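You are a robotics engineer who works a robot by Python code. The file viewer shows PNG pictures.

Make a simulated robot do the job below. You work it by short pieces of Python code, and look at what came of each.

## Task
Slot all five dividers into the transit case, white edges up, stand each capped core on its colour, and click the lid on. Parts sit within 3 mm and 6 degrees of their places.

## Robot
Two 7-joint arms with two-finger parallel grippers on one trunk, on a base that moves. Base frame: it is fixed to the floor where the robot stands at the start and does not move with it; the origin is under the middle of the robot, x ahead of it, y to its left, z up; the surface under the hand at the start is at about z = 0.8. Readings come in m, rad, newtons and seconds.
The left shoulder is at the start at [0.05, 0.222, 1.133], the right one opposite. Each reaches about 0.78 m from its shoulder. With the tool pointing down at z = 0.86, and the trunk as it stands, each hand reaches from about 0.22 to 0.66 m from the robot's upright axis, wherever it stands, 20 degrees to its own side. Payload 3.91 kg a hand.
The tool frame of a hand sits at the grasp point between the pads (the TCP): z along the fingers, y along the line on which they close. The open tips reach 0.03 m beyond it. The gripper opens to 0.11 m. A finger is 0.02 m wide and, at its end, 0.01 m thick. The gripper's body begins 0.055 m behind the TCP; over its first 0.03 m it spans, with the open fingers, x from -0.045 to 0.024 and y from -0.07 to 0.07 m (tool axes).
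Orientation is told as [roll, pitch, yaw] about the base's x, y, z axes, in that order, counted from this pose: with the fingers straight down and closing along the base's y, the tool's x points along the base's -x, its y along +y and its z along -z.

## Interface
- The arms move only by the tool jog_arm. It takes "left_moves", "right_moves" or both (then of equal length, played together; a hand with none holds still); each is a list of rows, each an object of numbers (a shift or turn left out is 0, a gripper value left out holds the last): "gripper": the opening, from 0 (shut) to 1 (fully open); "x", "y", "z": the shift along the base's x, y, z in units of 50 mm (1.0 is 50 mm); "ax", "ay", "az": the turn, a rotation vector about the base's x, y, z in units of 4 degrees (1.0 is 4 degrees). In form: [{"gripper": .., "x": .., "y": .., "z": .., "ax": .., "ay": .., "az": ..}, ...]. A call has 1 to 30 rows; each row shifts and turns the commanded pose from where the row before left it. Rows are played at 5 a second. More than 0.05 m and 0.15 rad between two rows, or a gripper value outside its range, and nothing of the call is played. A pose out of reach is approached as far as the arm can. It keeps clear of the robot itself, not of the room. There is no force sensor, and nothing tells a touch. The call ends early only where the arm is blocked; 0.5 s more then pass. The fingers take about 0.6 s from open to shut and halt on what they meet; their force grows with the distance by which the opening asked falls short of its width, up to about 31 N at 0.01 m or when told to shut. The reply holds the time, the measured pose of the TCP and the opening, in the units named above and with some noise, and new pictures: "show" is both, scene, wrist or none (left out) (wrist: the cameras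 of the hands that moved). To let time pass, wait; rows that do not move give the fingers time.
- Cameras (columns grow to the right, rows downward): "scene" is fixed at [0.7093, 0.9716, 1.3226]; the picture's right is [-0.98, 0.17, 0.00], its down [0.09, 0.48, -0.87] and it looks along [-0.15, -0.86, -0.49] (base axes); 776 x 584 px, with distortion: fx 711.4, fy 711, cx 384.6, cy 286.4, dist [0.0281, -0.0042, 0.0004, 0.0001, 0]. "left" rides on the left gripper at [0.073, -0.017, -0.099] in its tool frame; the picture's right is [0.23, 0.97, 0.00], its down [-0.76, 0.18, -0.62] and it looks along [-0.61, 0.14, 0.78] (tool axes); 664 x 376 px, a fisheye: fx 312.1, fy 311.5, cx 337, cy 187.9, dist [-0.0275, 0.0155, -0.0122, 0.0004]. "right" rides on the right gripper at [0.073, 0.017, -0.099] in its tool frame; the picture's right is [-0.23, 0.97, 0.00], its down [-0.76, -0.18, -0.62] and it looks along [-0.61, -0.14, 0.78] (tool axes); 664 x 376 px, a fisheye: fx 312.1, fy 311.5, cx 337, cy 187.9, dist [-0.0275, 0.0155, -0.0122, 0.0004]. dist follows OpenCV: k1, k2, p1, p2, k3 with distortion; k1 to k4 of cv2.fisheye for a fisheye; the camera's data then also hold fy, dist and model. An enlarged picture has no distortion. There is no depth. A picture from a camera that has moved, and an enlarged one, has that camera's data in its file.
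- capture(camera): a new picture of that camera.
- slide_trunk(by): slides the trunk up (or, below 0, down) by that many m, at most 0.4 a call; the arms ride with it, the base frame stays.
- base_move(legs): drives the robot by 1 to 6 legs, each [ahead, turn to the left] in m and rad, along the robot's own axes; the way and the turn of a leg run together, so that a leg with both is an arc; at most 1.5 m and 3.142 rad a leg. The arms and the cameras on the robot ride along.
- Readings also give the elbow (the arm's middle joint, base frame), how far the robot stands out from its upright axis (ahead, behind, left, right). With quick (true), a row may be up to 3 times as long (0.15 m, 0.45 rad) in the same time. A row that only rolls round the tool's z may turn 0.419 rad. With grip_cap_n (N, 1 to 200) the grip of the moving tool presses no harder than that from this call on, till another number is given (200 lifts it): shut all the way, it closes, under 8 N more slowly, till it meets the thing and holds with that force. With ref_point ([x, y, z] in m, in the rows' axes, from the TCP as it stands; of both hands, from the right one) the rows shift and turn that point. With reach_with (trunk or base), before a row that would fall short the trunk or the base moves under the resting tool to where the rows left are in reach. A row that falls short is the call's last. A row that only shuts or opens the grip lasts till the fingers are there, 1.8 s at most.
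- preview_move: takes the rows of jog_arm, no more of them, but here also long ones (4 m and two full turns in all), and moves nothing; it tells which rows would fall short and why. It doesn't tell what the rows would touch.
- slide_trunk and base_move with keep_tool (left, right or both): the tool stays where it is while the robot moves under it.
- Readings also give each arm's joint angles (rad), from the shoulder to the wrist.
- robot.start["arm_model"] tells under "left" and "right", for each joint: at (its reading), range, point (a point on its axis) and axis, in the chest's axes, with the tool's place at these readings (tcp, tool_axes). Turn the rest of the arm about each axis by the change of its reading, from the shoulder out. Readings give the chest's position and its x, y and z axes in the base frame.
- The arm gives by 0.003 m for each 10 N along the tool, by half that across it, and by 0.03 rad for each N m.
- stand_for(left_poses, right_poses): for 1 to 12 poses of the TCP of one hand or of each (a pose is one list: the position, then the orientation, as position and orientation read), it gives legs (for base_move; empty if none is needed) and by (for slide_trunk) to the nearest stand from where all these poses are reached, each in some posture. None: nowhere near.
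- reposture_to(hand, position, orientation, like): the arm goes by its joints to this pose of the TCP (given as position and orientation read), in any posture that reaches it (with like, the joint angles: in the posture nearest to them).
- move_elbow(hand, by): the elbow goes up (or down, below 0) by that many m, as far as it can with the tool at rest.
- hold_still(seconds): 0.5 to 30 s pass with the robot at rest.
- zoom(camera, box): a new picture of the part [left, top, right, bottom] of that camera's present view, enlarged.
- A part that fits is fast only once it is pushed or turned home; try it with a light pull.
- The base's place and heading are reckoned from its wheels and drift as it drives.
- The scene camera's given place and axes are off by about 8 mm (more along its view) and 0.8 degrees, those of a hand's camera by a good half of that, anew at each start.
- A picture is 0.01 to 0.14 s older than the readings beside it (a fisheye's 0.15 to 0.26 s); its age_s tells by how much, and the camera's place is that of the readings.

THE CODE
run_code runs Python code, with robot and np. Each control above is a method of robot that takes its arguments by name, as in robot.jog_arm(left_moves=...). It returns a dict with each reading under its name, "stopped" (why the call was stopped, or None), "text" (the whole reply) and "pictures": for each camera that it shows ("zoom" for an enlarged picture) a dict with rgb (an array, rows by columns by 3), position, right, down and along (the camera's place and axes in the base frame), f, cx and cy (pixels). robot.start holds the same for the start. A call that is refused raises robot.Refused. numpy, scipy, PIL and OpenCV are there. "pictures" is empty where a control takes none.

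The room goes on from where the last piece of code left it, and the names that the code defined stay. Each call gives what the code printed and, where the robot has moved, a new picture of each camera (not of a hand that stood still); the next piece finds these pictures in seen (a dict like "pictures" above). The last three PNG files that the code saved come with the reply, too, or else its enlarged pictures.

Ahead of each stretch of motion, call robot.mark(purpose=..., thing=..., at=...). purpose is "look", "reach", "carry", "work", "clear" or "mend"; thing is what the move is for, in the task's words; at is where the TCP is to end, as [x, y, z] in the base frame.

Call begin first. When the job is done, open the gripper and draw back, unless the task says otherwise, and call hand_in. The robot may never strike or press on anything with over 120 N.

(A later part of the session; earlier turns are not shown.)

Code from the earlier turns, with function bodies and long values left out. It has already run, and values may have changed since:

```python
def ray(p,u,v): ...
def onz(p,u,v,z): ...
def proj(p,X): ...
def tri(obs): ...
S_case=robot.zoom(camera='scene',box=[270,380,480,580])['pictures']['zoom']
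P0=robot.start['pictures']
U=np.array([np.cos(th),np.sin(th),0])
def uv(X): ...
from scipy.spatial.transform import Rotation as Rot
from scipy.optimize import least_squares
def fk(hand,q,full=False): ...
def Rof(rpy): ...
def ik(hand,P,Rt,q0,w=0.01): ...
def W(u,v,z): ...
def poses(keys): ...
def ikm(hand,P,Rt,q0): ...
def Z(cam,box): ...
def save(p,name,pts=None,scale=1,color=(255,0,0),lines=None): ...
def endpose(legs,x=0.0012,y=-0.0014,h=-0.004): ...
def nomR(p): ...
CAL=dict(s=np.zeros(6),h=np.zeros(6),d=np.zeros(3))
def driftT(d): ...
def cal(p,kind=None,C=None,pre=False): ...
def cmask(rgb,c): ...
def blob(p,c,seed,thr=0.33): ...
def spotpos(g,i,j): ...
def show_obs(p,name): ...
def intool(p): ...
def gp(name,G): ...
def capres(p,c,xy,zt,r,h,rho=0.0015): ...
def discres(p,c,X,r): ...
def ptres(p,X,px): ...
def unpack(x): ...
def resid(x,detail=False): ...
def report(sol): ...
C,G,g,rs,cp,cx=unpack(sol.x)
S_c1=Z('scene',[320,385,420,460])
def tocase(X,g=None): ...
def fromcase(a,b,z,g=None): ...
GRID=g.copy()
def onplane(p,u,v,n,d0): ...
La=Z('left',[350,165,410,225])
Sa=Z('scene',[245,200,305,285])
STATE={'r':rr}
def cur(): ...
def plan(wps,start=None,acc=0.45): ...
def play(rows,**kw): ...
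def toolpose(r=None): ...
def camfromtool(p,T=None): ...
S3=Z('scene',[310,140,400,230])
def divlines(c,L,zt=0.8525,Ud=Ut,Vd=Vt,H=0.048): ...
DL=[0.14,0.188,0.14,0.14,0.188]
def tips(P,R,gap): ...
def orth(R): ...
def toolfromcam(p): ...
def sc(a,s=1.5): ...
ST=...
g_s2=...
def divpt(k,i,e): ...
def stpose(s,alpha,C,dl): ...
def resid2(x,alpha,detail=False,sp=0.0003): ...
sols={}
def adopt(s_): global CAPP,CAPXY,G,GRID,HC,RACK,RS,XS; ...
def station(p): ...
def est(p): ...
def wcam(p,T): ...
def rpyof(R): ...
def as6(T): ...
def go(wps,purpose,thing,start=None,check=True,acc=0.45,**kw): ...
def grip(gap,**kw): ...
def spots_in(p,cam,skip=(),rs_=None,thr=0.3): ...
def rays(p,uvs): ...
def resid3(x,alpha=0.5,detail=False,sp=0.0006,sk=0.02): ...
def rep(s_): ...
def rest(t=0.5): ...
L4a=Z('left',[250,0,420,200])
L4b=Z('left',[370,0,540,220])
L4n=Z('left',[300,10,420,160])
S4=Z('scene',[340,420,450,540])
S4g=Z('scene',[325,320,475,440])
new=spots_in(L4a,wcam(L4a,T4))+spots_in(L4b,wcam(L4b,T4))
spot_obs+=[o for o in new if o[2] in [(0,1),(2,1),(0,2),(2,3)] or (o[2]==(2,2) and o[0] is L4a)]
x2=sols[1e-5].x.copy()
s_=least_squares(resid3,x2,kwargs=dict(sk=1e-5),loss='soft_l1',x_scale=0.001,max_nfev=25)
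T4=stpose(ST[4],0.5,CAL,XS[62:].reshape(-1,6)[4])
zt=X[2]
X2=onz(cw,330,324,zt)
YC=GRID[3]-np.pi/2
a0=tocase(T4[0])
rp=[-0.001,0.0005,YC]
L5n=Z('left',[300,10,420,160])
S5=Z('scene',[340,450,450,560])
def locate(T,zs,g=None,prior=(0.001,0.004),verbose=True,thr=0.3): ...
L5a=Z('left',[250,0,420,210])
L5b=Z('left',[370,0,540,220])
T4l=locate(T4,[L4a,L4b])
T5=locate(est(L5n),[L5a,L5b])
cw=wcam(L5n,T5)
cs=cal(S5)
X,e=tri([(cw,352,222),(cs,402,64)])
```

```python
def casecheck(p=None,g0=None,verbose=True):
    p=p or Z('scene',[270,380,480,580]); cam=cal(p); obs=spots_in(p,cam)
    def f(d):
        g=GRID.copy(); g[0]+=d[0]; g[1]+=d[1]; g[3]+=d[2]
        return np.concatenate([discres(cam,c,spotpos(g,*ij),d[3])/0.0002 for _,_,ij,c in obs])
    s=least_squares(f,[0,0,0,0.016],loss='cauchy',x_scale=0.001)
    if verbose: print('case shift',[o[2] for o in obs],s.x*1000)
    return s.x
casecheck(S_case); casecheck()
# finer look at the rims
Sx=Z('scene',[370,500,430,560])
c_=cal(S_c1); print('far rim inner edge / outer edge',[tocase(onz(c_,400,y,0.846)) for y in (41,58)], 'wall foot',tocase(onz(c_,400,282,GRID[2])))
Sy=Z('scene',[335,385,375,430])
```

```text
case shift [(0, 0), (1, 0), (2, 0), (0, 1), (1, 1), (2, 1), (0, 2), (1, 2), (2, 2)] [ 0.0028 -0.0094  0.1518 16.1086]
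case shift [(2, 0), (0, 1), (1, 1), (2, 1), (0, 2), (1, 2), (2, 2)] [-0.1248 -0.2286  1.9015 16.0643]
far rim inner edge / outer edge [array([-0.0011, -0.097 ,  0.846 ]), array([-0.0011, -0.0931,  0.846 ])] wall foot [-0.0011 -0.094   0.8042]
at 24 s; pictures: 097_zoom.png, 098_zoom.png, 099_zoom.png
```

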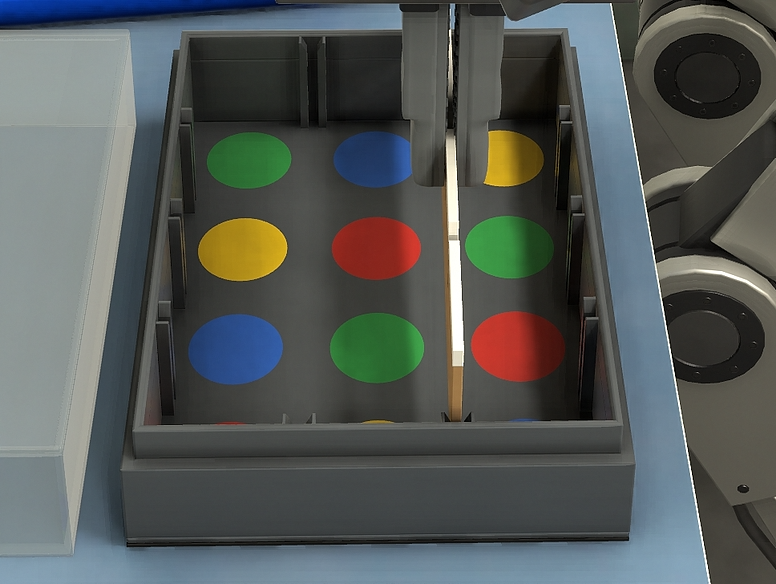

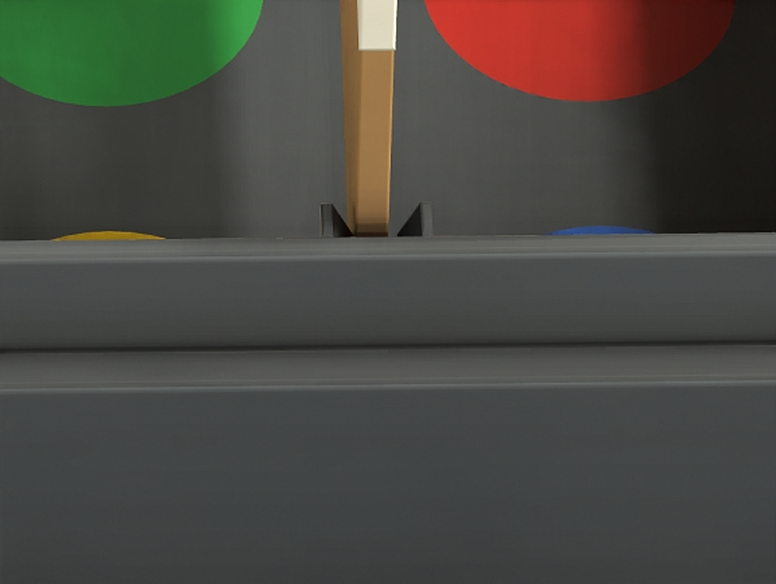

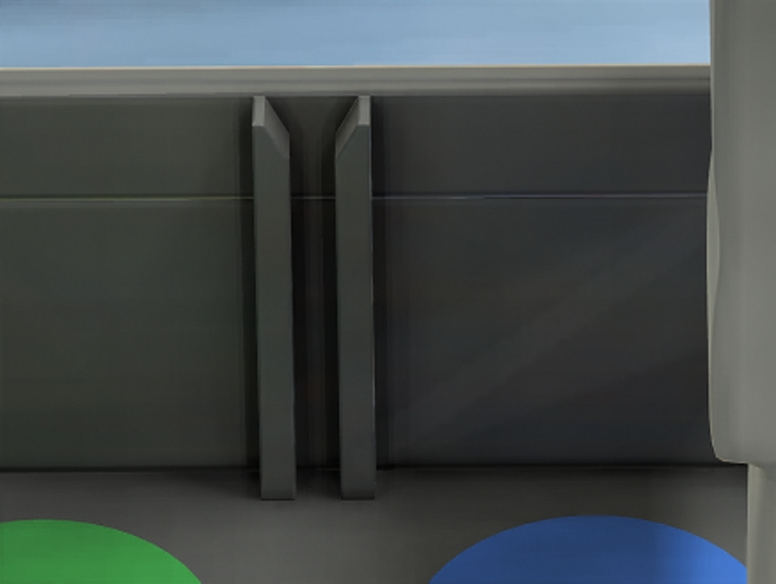

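```python
def caseaxes():
    c,s=np.cos(GRID[3]),np.sin(GRID[3]); return np.array([c,s,0]),np.array([-s,c,0])
A_,B_=caseaxes(); Zv=np.array([0,0,1.])
cmd=STATE['cmd'].copy(); print(tocase(cmd[:3]),cmd[3:])
top=fromcase(-0.024,0.0028,0.8847)
Rfix=Rot.from_rotvec(A_*0.078).as_matrix()
Rnow=Rof([0.0027,-0.001,YC])
P2=fromcase(-0.024,0.0007,0.8735)+Rfix@(T5[0]-top)
P1=T5[0]+B_*0.0009+Zv*0.0005
print(tocase(P1),tocase(P2),rpyof(Rfix@Rnow))
rows1,_=plan([dict(p=P1,rpy=rpyof(Rnow),v=0.02)],start=cmd)
rows2,Q=plan([dict(p=P2,rpy=rpyof(Rfix@Rnow),v=0.025)],start=np.r_[P1,rpyof(Rnow)])
robot.mark(purpose='mend',thing='first long divider',at=[float(a) for a in P2])
r=play(rows1+rows2); STATE['cmd']=Q[-1].copy(); rest()
L6a=Z('left',[250,0,420,210]); L6b=Z('left',[370,0,540,220]); L6n=Z('left',[300,10,420,160]); S6=Z('scene',[340,450,450,560])
T6=locate(est(L6n),[L6a,L6b]); print(tocase(T6[0]),rpyof(T6[1]))
save(L6n,'a.png');save(S6,'b.png')
```

```text
[-0.0238 -0.0002  0.891 ] [-0.001   0.0005 -1.7268]
[-0.024   0.0027  0.8943] [-0.024  -0.0011  0.8825] [ 0.0027  0.077  -1.7268]
t 25.4 uv [0.5229 0.5348 0.8827] rpy deg [  0.2865   4.3545 -98.8925] gap 0.0021 q [1.871, 1.951, -1.984, 2.016, 1.337, -1.511, -1.318] chest z 1.1324 rows 7
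locate [(0, 1), (2, 1), (0, 2), (1, 2), (2, 2), (2, 0), (2, 1), (1, 2), (2, 3)] [ 0.3868  0.3545  0.9369  2.9563  1.4747 -1.787  16.0356] med res 0.09230099539987019
[-0.0242 -0.0015  0.8835] [ 0.0028  0.0777 -1.729 ]
at 26 s; pictures: scene, left, a.png, b.png
```

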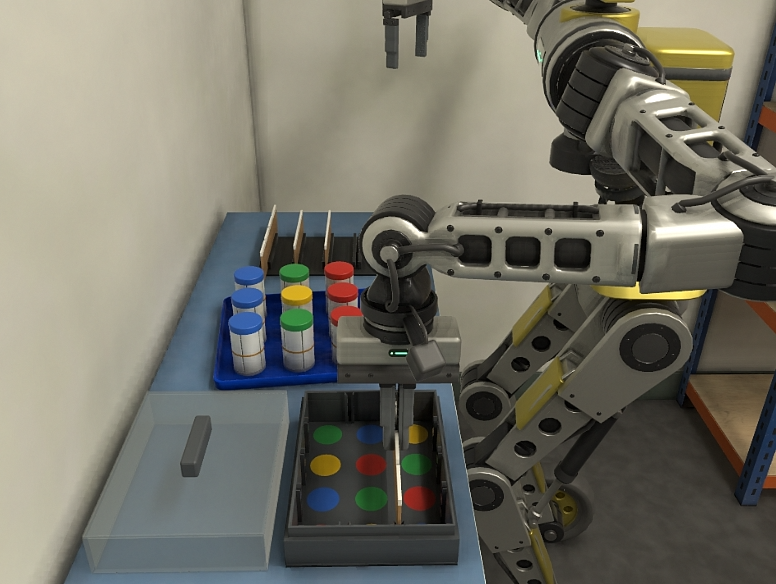

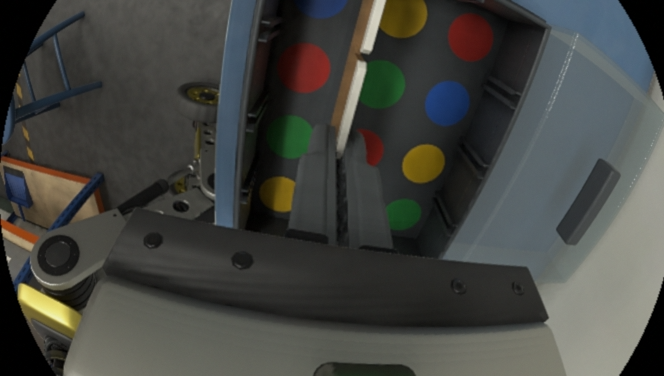

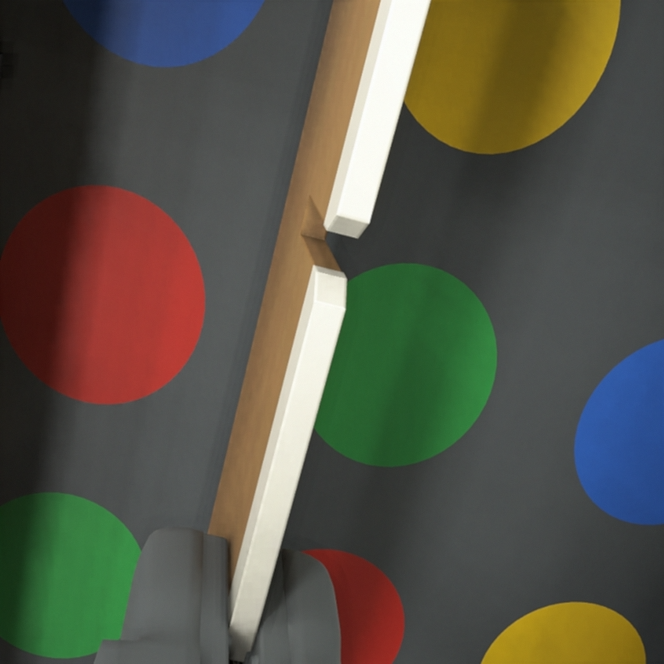

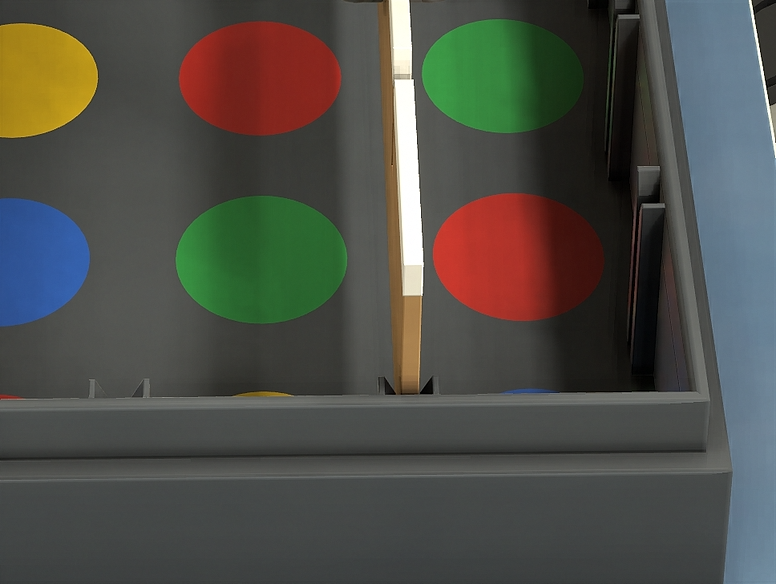

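```python
cw=wcam(L6n,T6); cs=cal(S6)
X,e=tri([(cw,350,221),(cs,404,79.5)]); print('notch edge',tocase(X),e,'tool',T6[1].T@(X-T6[0]))
print(tocase(onz(cs,413,265,X[2])))
dz=X[2]-0.8522+0.002
cmd=STATE['cmd']
r=go([dict(p=cmd[:3]-Zv*dz,rpy=cmd[3:],v=0.035)],'work','first long divider',start=cmd); rest()
L7a=Z('left',[250,0,420,230]); L7b=Z('left',[370,0,560,240]); L7n=Z('left',[300,10,420,160]); S7=Z('scene',[340,450,450,560])
T7=locate(est(L7n),[L7a,L7b]); print(tocase(T7[0]),rpyof(T7[1]),tocase(STATE['cmd'][:3]))
save(L7n,'a.png');save(S7,'b.png')
```

```text
notch edge [-0.0244  0.0521  0.875 ] [np.float64(0.00023636549321437648), np.float64(0.0002363654932143685)] tool [ 0.0528 -0.0004  0.0127]
[-0.0246  0.0946  0.875 ]
t 27.0 uv [0.5231 0.5338 0.8623] rpy deg [  0.2865   4.4691 -98.8925] gap 0.0021 q [1.854, 1.937, -2.044, 1.998, 1.314, -1.438, -1.307] chest z 1.1298 rows 4
locate [(2, 1), (0, 2), (1, 2), (1, 3), (2, 0), (2, 1), (1, 2), (1, 3), (2, 3)] [ 0.3575 -0.3814  0.7712  0.5942  0.3328 -0.3144 16.0417] med res 0.10388295722617116
[-0.0244 -0.002   0.8629] [ 0.0049  0.0779 -1.7273] [-0.024  -0.0011  0.8577]
at 28 s; pictures: scene, left, a.png, b.png
```

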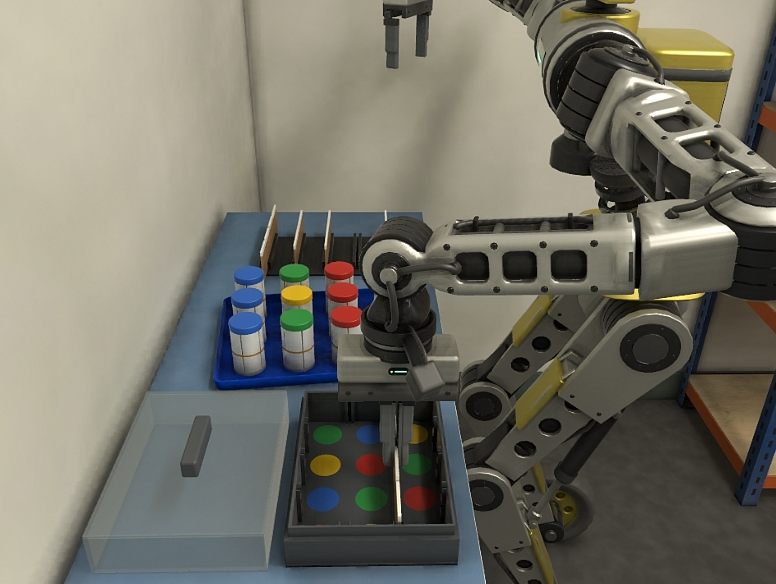

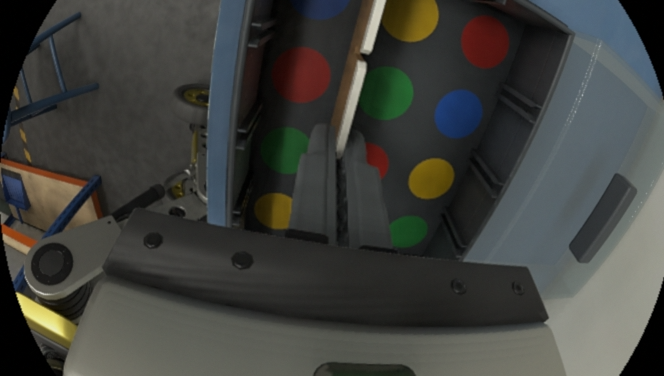

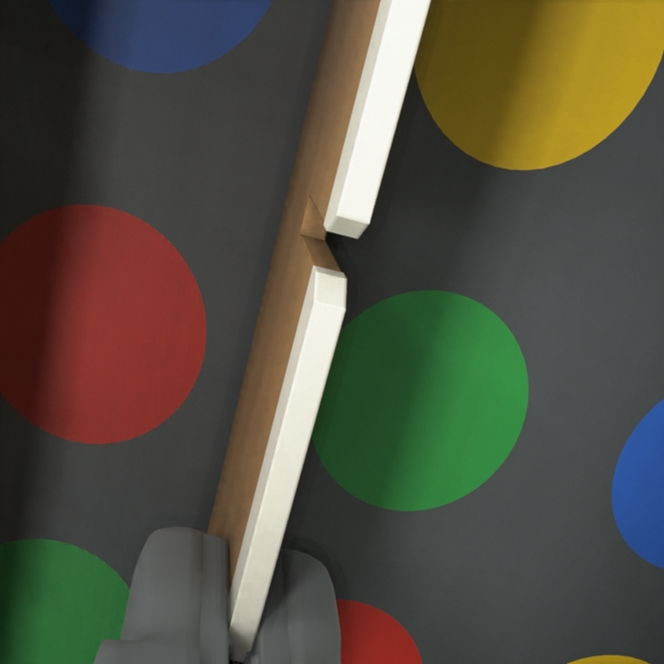

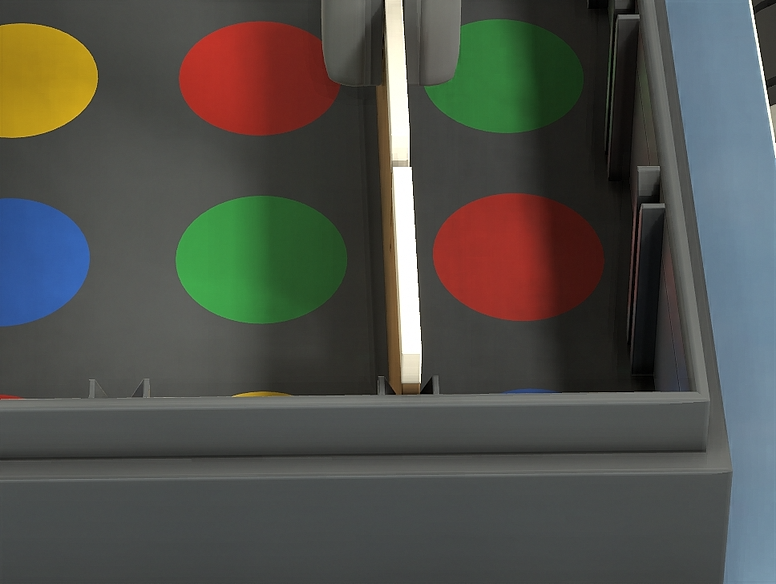

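```python
print('rail top',tri([(cal(Sa),347,428),(wcam(La,stpose(ST[2],0.5,CAL,np.zeros(6))),322,372)]))
cmd=STATE['cmd'].copy()
robot.mark(purpose='clear',thing='first long divider',at=[float(cmd[0]),float(cmd[1]),0.93])
play([dict(z=0.004/0.05,gripper=0.026/0.11)]); cmd[2]+=0.004
YL=RACK[3]-np.pi/2
def divc(i): return (divpt(RACK,i,1)+divpt(RACK,i,-1))/2
c=divc(4); ZG=0.856
r=go([dict(p=[cmd[0],cmd[1],0.935],rpy=[0,0.03,YC],v=0.15,rad=0.03),dict(p=[c[0],c[1],0.935],yaw=YL,rad=0.035),dict(p=[c[0],c[1],ZG],yaw=YL,v=0.1)],'reach','second long divider',start=cmd)
rest()
Lg=Z('left',[250,10,450,250]); Tg=est(Lg); print(as6(Tg),STATE['cmd'])
ls=sum([divlines(divc(i),DL[i],zt=RACK[2]) for i in (0,2,3,4)],[])
save(wcam(Lg,Tg),'a.png',lines=ls)
Sg=Z('scene',[230,150,350,285]); save(cal(Sg),'b.png',tips(*Tg,0.026)+[Tg[0]+Tg[1]@gp(n,G) for n in ['b-2','b-1','b+1','b+2']],lines=ls)
S_case1=Z('scene',[270,380,480,580]); save(S_case1,'c.png'); casecheck(S_case1)
```

```text
rail top (array([ 0.7106, -0.046 ,  0.815 ]), [np.float64(6.862959778283274e-05), np.float64(6.862959778242065e-05)])
t 28.3 uv [0.5231 0.5338 0.8622] rpy deg [  0.2865   4.4691 -98.8925] gap 0.0262 q [1.85, 1.939, -2.04, 2.002, 1.314, -1.44, -1.306] chest z 1.1316 rows 1
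t 32.5 uv [0.7118 0.0119 0.8571] rpy deg [ -0.0573   0.2292 -98.9498] gap 0.0262 q [1.553, 0.143, -1.866, 1.148, 1.677, -1.295, -0.426] chest z 1.1345 rows 19
[ 0.7052 -0.0999  0.8565  0.0001  0.0027 -1.728 ] [ 0.7069 -0.1     0.856   0.      0.     -1.7262]
case shift [(0, 0), (2, 0), (0, 1), (1, 1), (2, 1), (0, 2), (1, 2), (2, 2)] [-0.0941 -0.312   1.9119 16.0682]
at 33 s; pictures: scene, left, a.png, b.png, c.png
```

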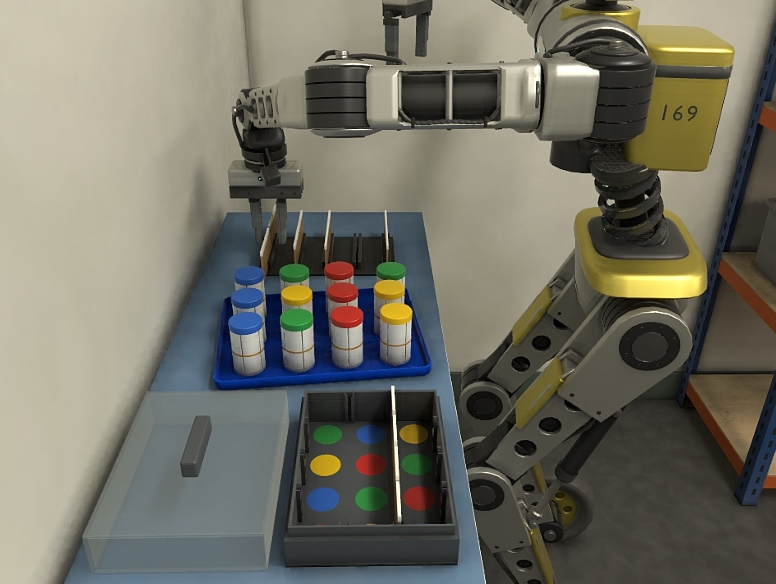

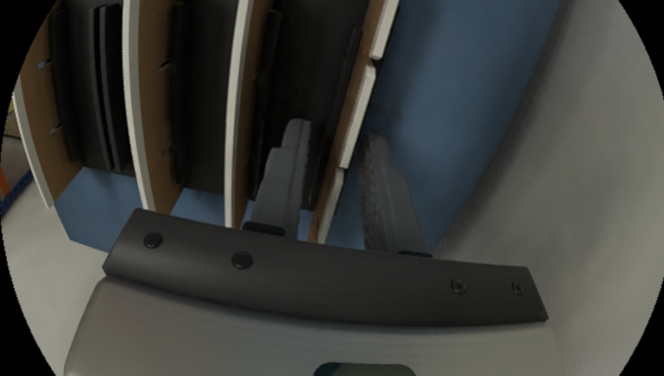

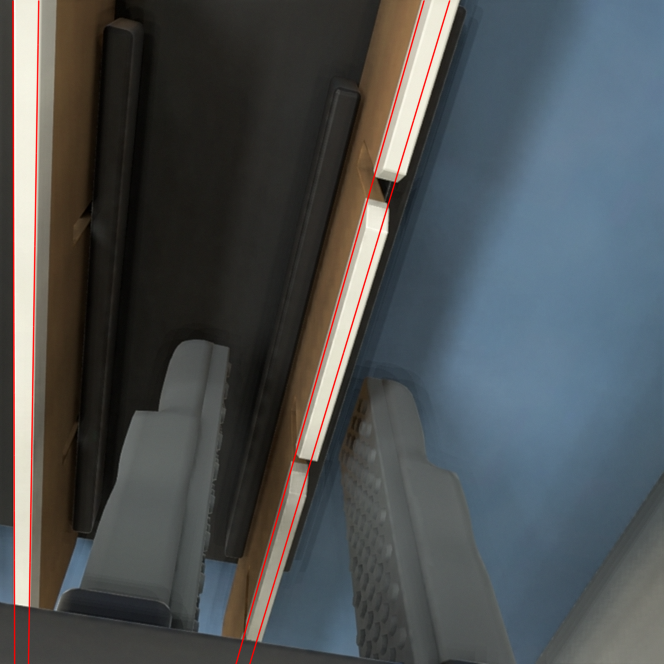

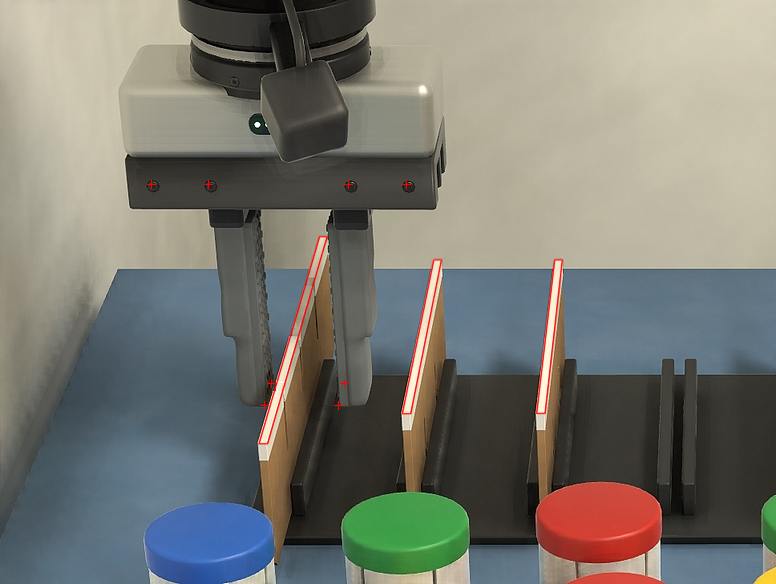

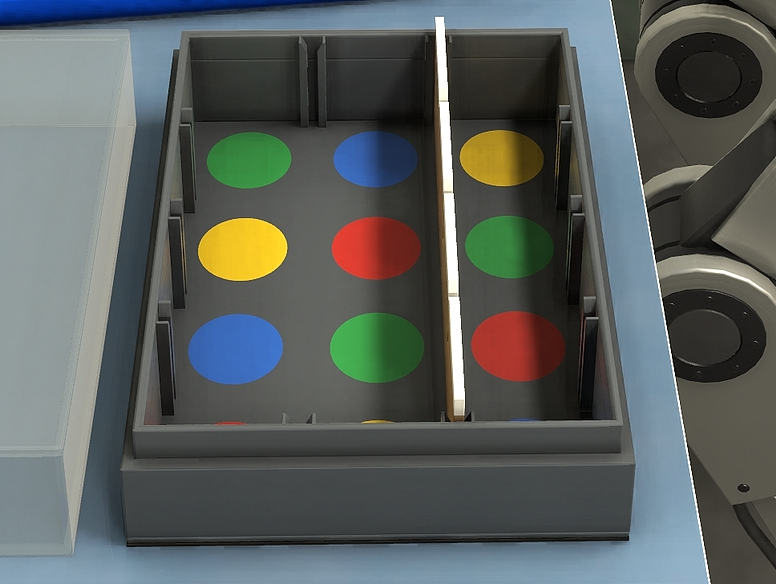

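```python
GRID0=GRID.copy()
def updatecase(p=None):
    d=casecheck(p); GRID[0]+=d[0]; GRID[1]+=d[1]; GRID[3]+=d[2]
updatecase(S_case1); A_,B_=caseaxes(); YC=GRID[3]-np.pi/2
def Rz(a): return Rot.from_rotvec([0,0,a]).as_matrix()
def mul(T1,T2): return T1[0]+T1[1]@T2[0],T1[1]@T2[1]
def inv(T): return -T[1].T@T[0],T[1].T
def shiftclose(d,thing,gap0=0.012):
    robot.mark(purpose='reach',thing=thing,at=[float(a) for a in cur()[:3]+d])
    return play([dict(x=float(d[0]/0.05),y=float(d[1]/0.05),z=float(d[2]/0.05),gripper=gap0/0.11),dict(gripper=gap0/0.11*0.7),dict(gripper=0.0)])
shiftclose(U*0.0023,'second long divider'); rest()
Lg=Z('left',[300,10,420,160]); Tg=est(Lg); print(as6(Tg))
Dw=(divc(4),Rz(RACK[3])); H=mul(inv(Tg),Dw); H[0][1]=0; print('in hand',H[0],rpyof(H[1]))
H=(H[0],H[1])
ZR=0.8453; HH=0.05
def divpose(lat,long_,L,edge,d,phi):
    """divider frame (top centre) with its +y edge at 'edge' where it passes the rim level, its low corner d under the rim, tilted phi (+y end low)"""
    Rw=Rz(GRID[3]+(0 if long_ else np.pi/2)); R=Rw@Rot.from_rotvec([-phi,0,0]).as_matrix()
    piv=np.array([GRID[0],GRID[1],ZR])+Rw@np.array([lat,edge,0])
    return piv+R@np.array([0,-L/2,HH-d]),R
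def tool6(D,H): return as6(mul(D,inv(H)))
h=tool6(divpose(0.024,True,0.188,0.0926,-0.007,0.06),H); print(tocase(h[:3]),h[3:])
p0=Tg[0]
r=go([dict(p=[p0[0],p0[1],0.95],yaw=YL,v=0.15,rad=0.035),dict(p=[h[0],h[1],0.95],rpy=h[3:],rad=0.03),dict(p=h[:3],rpy=h[3:],v=0.1)],'carry','second long divider',start=as6(Tg)); rest()
La_=Z('left',[170,0,360,210]); Lb_=Z('left',[330,0,500,220]); Ln=Z('left',[300,10,420,160]); Sn=Z('scene',[300,420,410,540])
Th=locate(est(Ln),[La_,Lb_]); print(tocase(Th[0]),rpyof(Th[1]))
def divmodel(D,L,long_):
    P,R=D; ls=[]
    for s in (-1,1):
        ls+= [(P+R@[s*0.0015,-L/2,0],P+R@[s*0.0015,L/2,0]),(P+R@[s*0.0015,-L/2,-HH],P+R@[s*0.0015,L/2,-HH])]
        ls+= [(P+R@[-0.0015,s*L/2,0],P+R@[0.0015,s*L/2,0])]
        for t in (-1,1): ls+=[(P+R@[t*0.0015,s*L/2,0],P+R@[t*0.0015,s*L/2,-HH])]
    if long_:
        for y in (0.0441,0.0519): ls+=[(P+R@[-0.003,y,0],P+R@[0.003,y,0])]
    return ls
D=mul(Th,H)
save(wcam(Ln,Th),'a.png',lines=divmodel(D,0.188,True));save(cal(Sn),'b.png',lines=divmodel(D,0.188,True))
```

```text
case shift [(0, 0), (2, 0), (0, 1), (1, 1), (2, 1), (0, 2), (1, 2), (2, 2)] [-0.0941 -0.312   1.9119 16.0682]
t 33.9 uv [0.7162 0.0112 0.8566] rpy deg [  0.       0.1719 -98.9498] gap 0.0027 q [1.552, 0.141, -1.862, 1.136, 1.679, -1.297, -0.435] chest z 1.1345 rows 3
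[ 0.7079 -0.1006  0.8566  0.0003  0.002  -1.7283]
in hand [0.0005 0.     0.0043] [ 0.002   0.0003 -1.5728]
[0.024  0.0019 0.9122] [ 0.0005 -0.058  -1.7269]
t 38.4 uv [0.5709 0.5384 0.9127] rpy deg [  0.0573  -3.3232 -98.8925] gap 0.0027 q [1.834, 1.794, -1.869, 1.785, 1.562, -1.532, -1.417] chest z 1.1298 rows 18
locate [(0, 0), (0, 1), (1, 1), (0, 2), (1, 2), (1, 3), (1, 2), (1, 3)] [ 0.5588 -0.118   0.6622  1.1519 -2.6     2.0973 16.0039] med res 0.07952046685068964
[0.023  0.0036 0.9135] [ 0.004  -0.057  -1.7253]
at 39 s; pictures: scene, left, a.png, b.png
```

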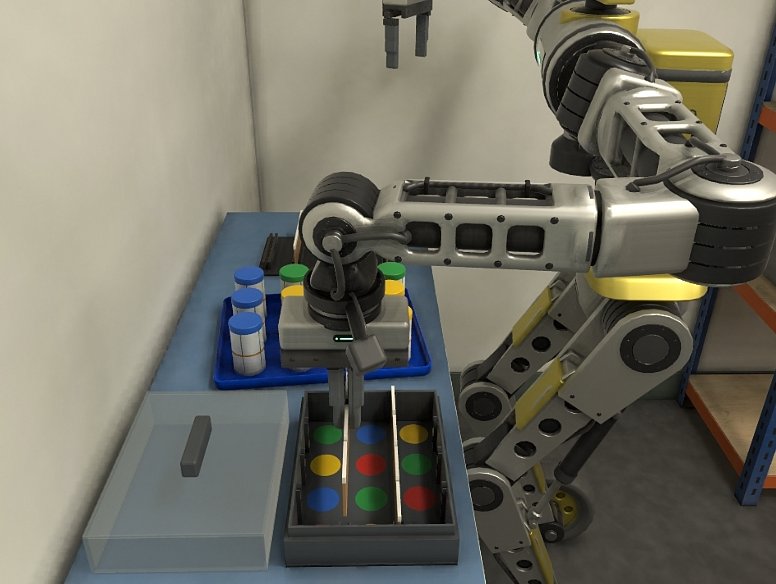

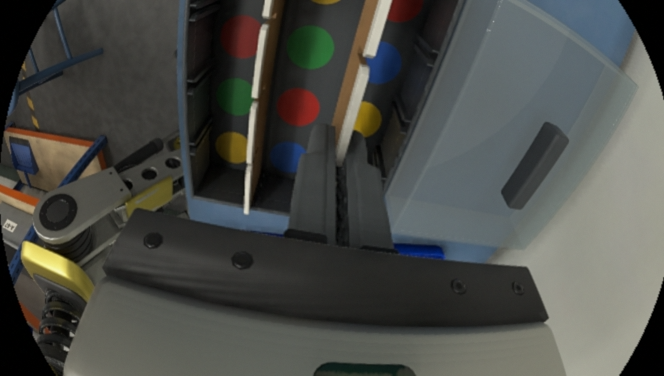

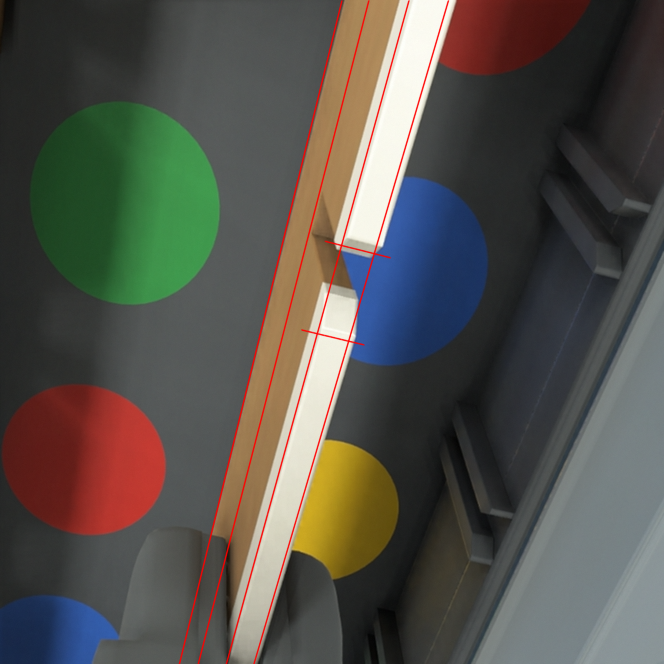

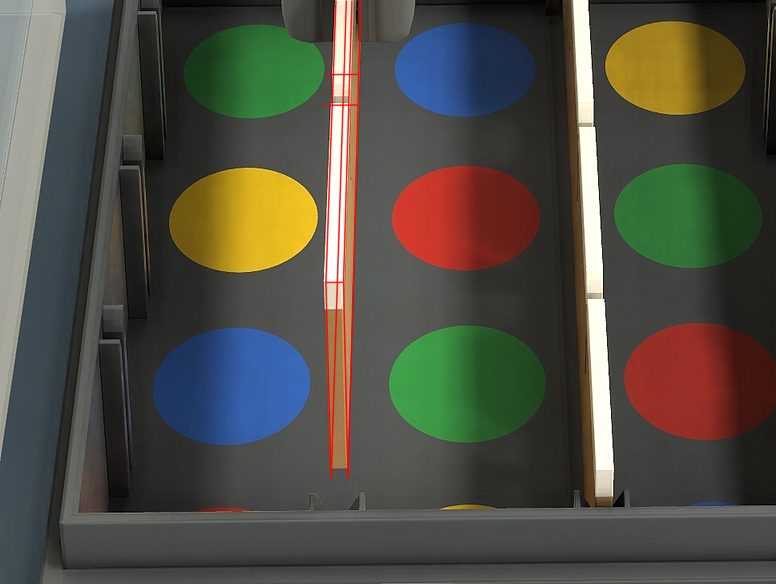

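```python
X,e=tri([(wcam(Ln,Th),361,242),(cal(Sn),340,102)]); d_=mul(inv(D),(X,np.eye(3)))[0]; print('notch edge in divider frame',d_,e)
H=(H[0]+H[1]@(d_-np.array([0,0.0519,0])),H[1]); print(H[0])
def insert(lat,long_,L,H,Th,thing,wall,phi=0.06,stop=None):
    keys=[(wall-0.002,-0.003,phi,0.02,0.002),(wall-0.002,0.0065,phi,0.03,0.0015),(wall+0.0008,0.0075,phi*0.95,0.01,0.0005),(wall+0.0006,0.013,0,0.025,0.002),(wall-0.0002,0.025,0,0.04,0.003),(wall-0.0002,0.0411+0.001,0,0.04,0)]
    if stop: keys=keys[:stop]
    wps=[]
    for edge,d,ph,v,rad in keys:
        t=tool6(divpose(lat,long_,L,edge,d,ph),H); wps.append(dict(p=t[:3],rpy=t[3:],v=v,rad=rad))
    return go(wps,'carry',thing,start=as6(Th))
r=insert(0.024,True,0.188,H,Th,'second long divider',0.0946); rest()
La_=Z('left',[170,0,360,230]); Lb_=Z('left',[330,0,500,240]); Ln2=Z('left',[300,10,420,160]); Sn2=Z('scene',[300,450,410,560])
T8=locate(est(Ln2),[La_,Lb_]); print(tocase(T8[0]),rpyof(T8[1]),tocase(STATE['cmd'][:3]),STATE['cmd'][3:])
D=mul(T8,H); print('divider top',tocase(D[0]),Rot.from_matrix(Rz(GRID[3]).T@D[1]).as_rotvec())
save(wcam(Ln2,T8),'a.png',lines=divmodel(D,0.188,True));save(cal(Sn2),'b.png')
```

```text
notch edge in divider frame [-0.0001  0.0529  0.0016] [np.float64(4.3222529031998656e-05), np.float64(4.322252903175802e-05)]
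[ 0.0015 -0.0001  0.0027]
t 41.5 uv [0.5737 0.534  0.8584] rpy deg [ -0.2292   0.0573 -98.9498] gap 0.0027 q [1.726, 1.735, -1.979, 1.785, 1.491, -1.333, -1.351] chest z 1.1297 rows 12
locate [(1, 1), (1, 2), (1, 3), (1, 2), (1, 3)] [-1.0736 -0.4856  0.4838  1.616  -0.7024  2.8815 15.9383] med res 0.06422258934787872
[ 0.0245 -0.002   0.8573] [-0.0039  0.0024 -1.7237] [ 0.0241 -0.0011  0.8559] [ 0.0003  0.002  -1.7269]
divider top [ 0.0244 -0.0005  0.8546] [0.0004 0.0043 0.0032]
at 42 s; pictures: scene, left, a.png, b.png
```

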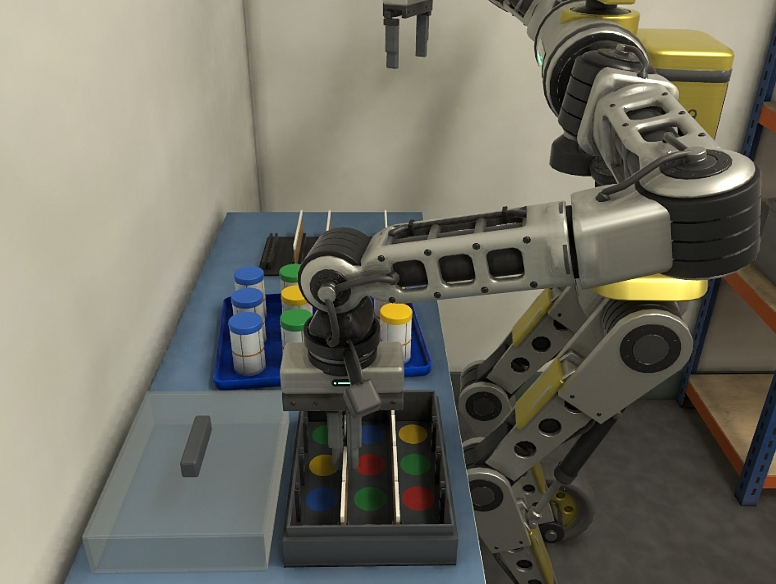

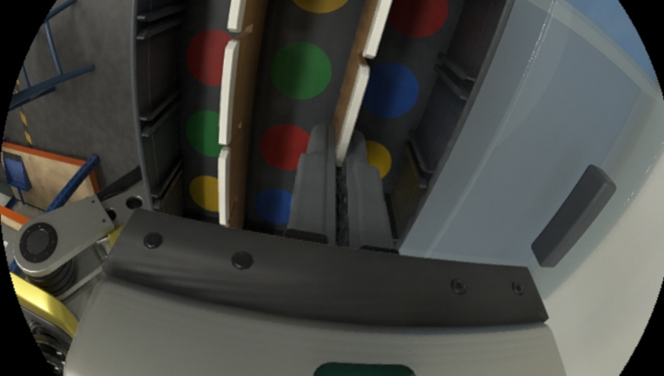

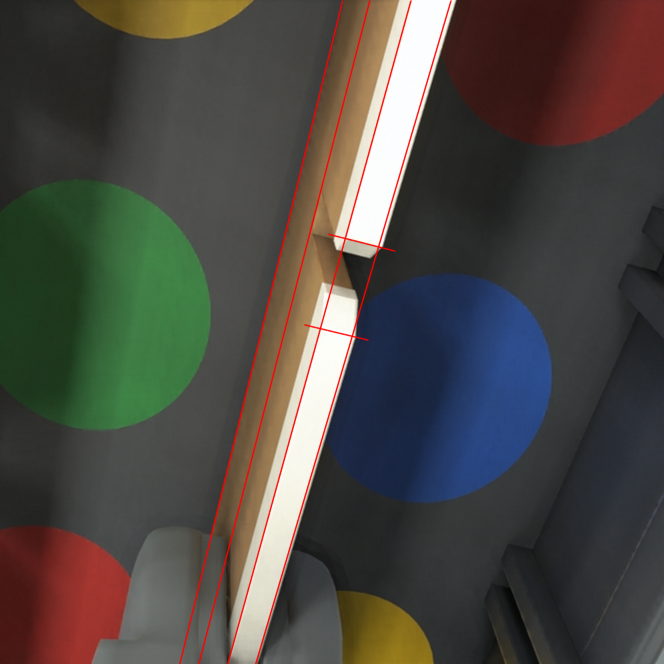

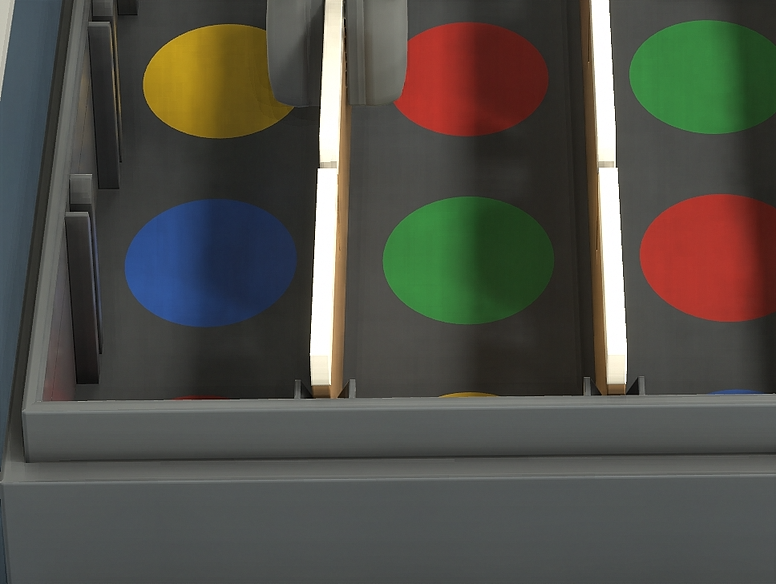

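```python
def release(thing,gap=0.026,up=0.001):
    cmd=STATE['cmd'].copy()
    robot.mark(purpose='clear',thing=thing,at=[float(cmd[0]),float(cmd[1]),0.93])
    play([dict(z=up/0.05,gripper=gap/0.11)]); cmd[2]+=up; STATE['cmd']=cmd; return cmd
def reachdiv(i,thing,cmd,bias=np.zeros(3)):
    c=divc(i)+bias
    r=go([dict(p=[cmd[0],cmd[1],0.935],rpy=cmd[3:],v=0.15,rad=0.03),dict(p=[c[0],c[1],0.935],yaw=YL,rad=0.035),dict(p=[c[0],c[1],ZG],yaw=YL,v=0.1)],'reach',thing,start=cmd)
    rest()
    Lg=Z('left',[250,10,450,250]); Tg=est(Lg); print('est',as6(Tg),'cmd',STATE['cmd'],'divider in tool',Tg[1].T@(divc(i)-Tg[0]))
    ls=sum([divlines(divc(j),DL[j],zt=RACK[2]) for j in (0,2,3)],[])
    save(wcam(Lg,Tg),'a.png',lines=ls)
    u0=proj(cal(P0['scene']),Tg[0])[0][0]
    Sg=Z('scene',[u0-60,150,u0+60,285]); save(cal(Sg),'b.png',tips(*Tg,0.026)+[Tg[0]+Tg[1]@gp(n,G) for n in ['b-2','b-1','b+1','b+2']],lines=ls)
    return Lg,Tg
cmd=release('second long divider')
Lg,Tg=reachdiv(0,'first short divider',cmd)
S_case2=Z('scene',[270,380,480,580]); updatecase(S_case2); A_,B_=caseaxes()
ls=[(fromcase(s*0.0705,-0.0945,ZR),fromcase(s*0.0705,0.0945,ZR)) for s in (-1,1)]+[(fromcase(-0.0705,s*0.0945,ZR),fromcase(0.0705,s*0.0945,ZR)) for s in (-1,1)]
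save(cal(S_case2),'c.png',lines=ls,scale=1.5)
```

```text
t 42.8 uv [0.5751 0.5339 0.8555] rpy deg [ -0.2292   0.0573 -98.9498] gap 0.0256 q [1.724, 1.733, -1.979, 1.785, 1.491, -1.33, -1.349] chest z 1.1306 rows 1
t 47.0 uv [0.5216 0.0113 0.8547] rpy deg [ -0.2292   0.0573 -98.9498] gap 0.0256 q [1.571, 0.237, -1.854, 1.916, 1.478, -1.304, 0.276] chest z 1.1262 rows 19
est [ 0.5175 -0.07    0.8549 -0.0046  0.0003 -1.7269] cmd [ 0.5172 -0.0702  0.856   0.      0.     -1.7262] divider in tool [-0.0003 -0.0002  0.0027]
case shift [(0, 0), (2, 0), (0, 1), (1, 1), (2, 1), (0, 2), (1, 2)] [ 1.1726 -0.0941 -0.1158 16.0031]
at 48 s; pictures: scene, left, a.png, b.png, c.png
```

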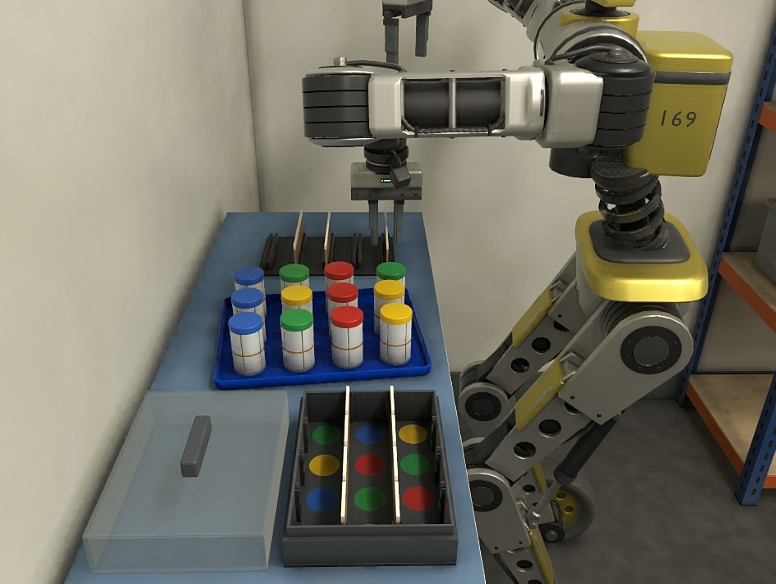

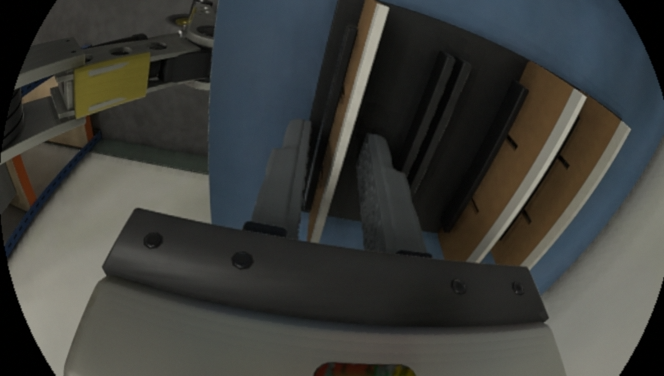

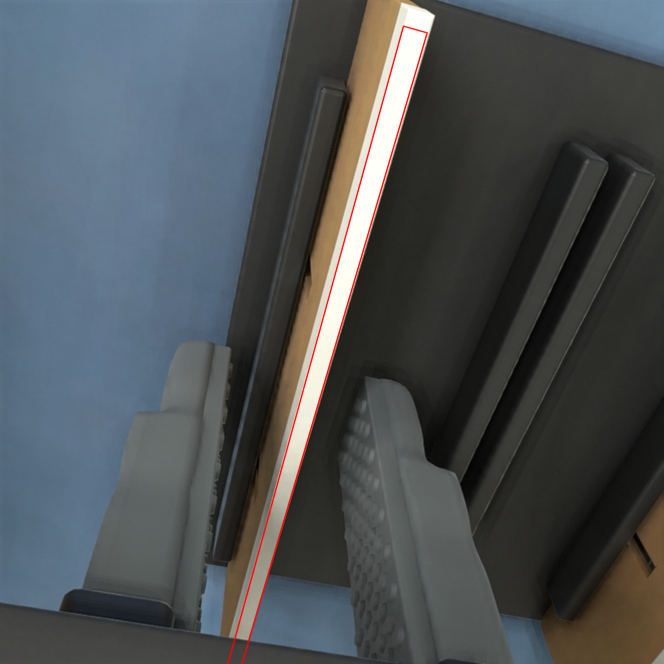

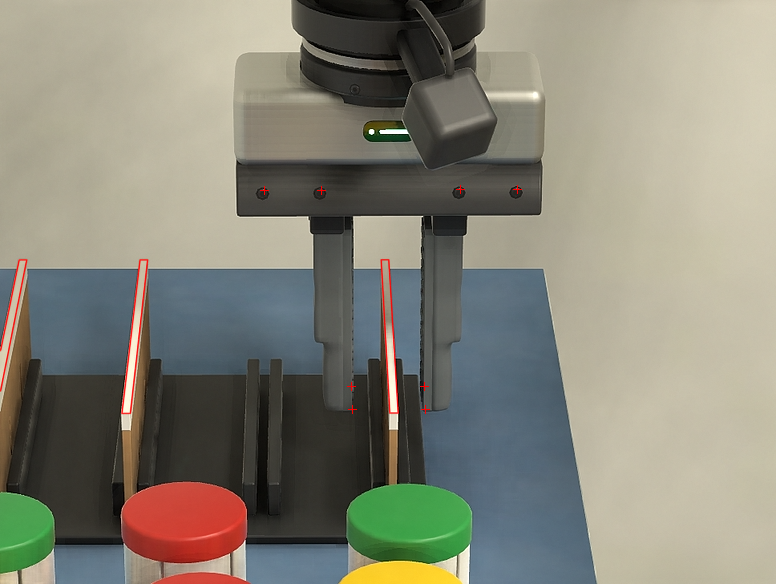

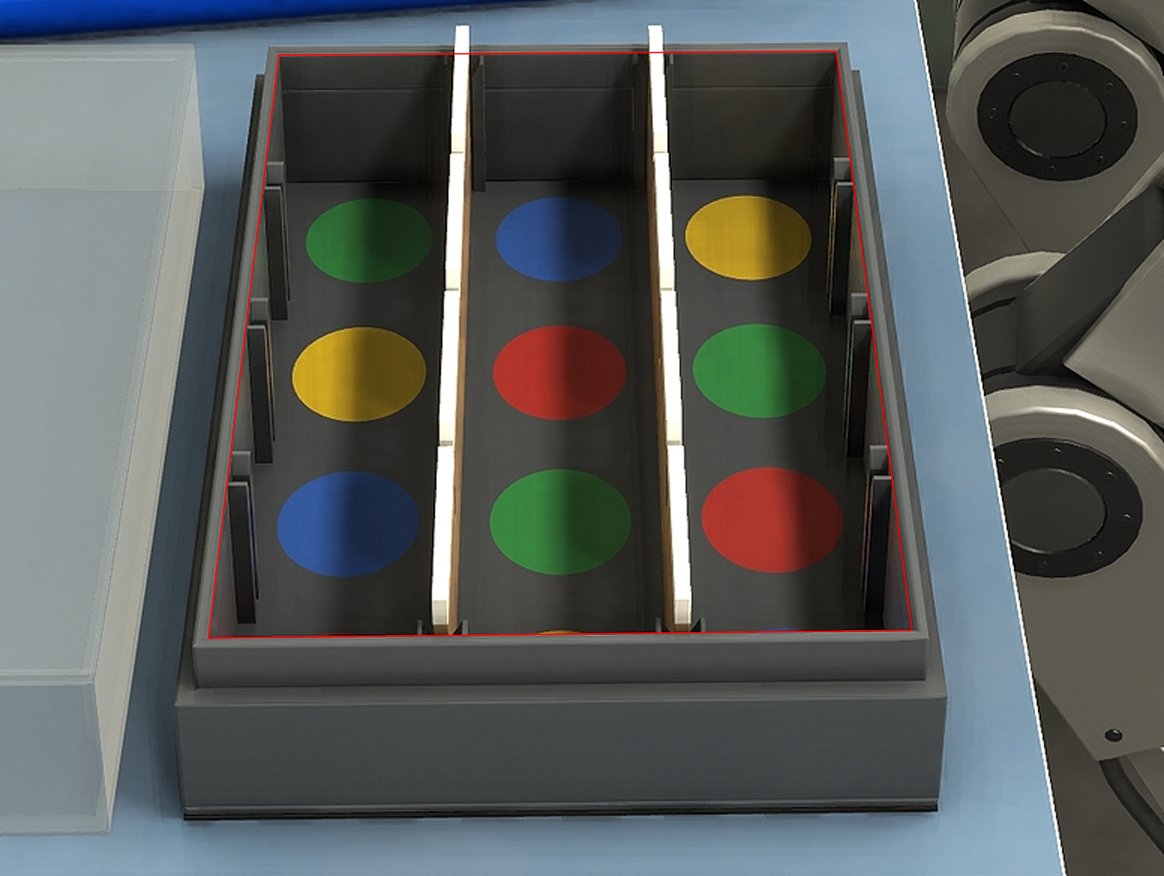

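```python
def carryshort(i,lat,thing):
    global H,Th,Ln,Sn,D,Tg
    robot.mark(purpose='reach',thing=thing,at=[float(a) for a in cur()[:3]])
    grip(0); 
    Lg=Z('left',[320,0,420,80]); Tg=est(Lg)
    H=mul(inv(Tg),(divc(i),Rz(RACK[3]))); H[0][1]=0; H[0][0]+=0.0018; H[0][2]-=0.001; print('in hand',H[0],rpyof(H[1]))
    h=tool6(divpose(lat,False,0.14,0.0705-0.002,-0.014,0.07),H); print(tocase(h[:3]),h[3:])
    p0=Tg[0]
    r=go([dict(p=[p0[0],p0[1],0.95],yaw=YL,v=0.15,rad=0.035),dict(p=[h[0],h[1],0.955],rpy=h[3:],rad=0.025),dict(p=h[:3],rpy=h[3:],v=0.1)],'carry',thing,start=as6(Tg)); rest()
    La_=Z('left',[150,0,360,230]); Lb_=Z('left',[330,0,560,230]); Ln=Z('left',[320,0,420,100])
    Th=locate(est(Ln),[La_,Lb_]); print(tocase(Th[0]),rpyof(Th[1]))
    D=mul(Th,H); v0=proj(cal(P0['scene']),D[0])[0]
    Sn=Z('scene',[v0[0]-85,v0[1]-40,v0[0]+85,v0[1]+88])
    save(wcam(Ln,Th),'a.png',lines=divmodel(D,0.14,False));save(cal(Sn),'b.png',lines=divmodel(D,0.14,False)); save(Sn,'c.png')
carryshort(0,-0.048,'first short divider')
```

```text
t 48.1 uv [0.5216 0.0116 0.8551] rpy deg [ -0.2292   0.0573 -98.9498] gap 0.0024 q [1.573, 0.237, -1.854, 1.918, 1.478, -1.304, 0.276] chest z 1.1262 rows 1
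in hand [0.0014 0.     0.0018] [ 0.0003 -0.0045 -1.5714]
[-0.0019 -0.048   0.9159] [-0.0045 -0.0697 -0.1548]
t 51.7 uv [0.5487 0.4857 0.9148] rpy deg [-0.4011 -3.8961 -8.9381] gap 0.0024 q [1.794, 1.869, -1.845, 2.079, 1.466, -1.484, 0.372] chest z 1.1341 rows 16
locate [(0, 0), (0, 2)] [ 0.4361  0.2143  0.7064  4.3238 -0.5056  0.8473 16.0349] med res 0.05515831984362168
[ 0.0001 -0.0497  0.9157] [-0.0016 -0.0682 -0.1581]
at 52 s; pictures: scene, left, a.png, b.png, c.png
```

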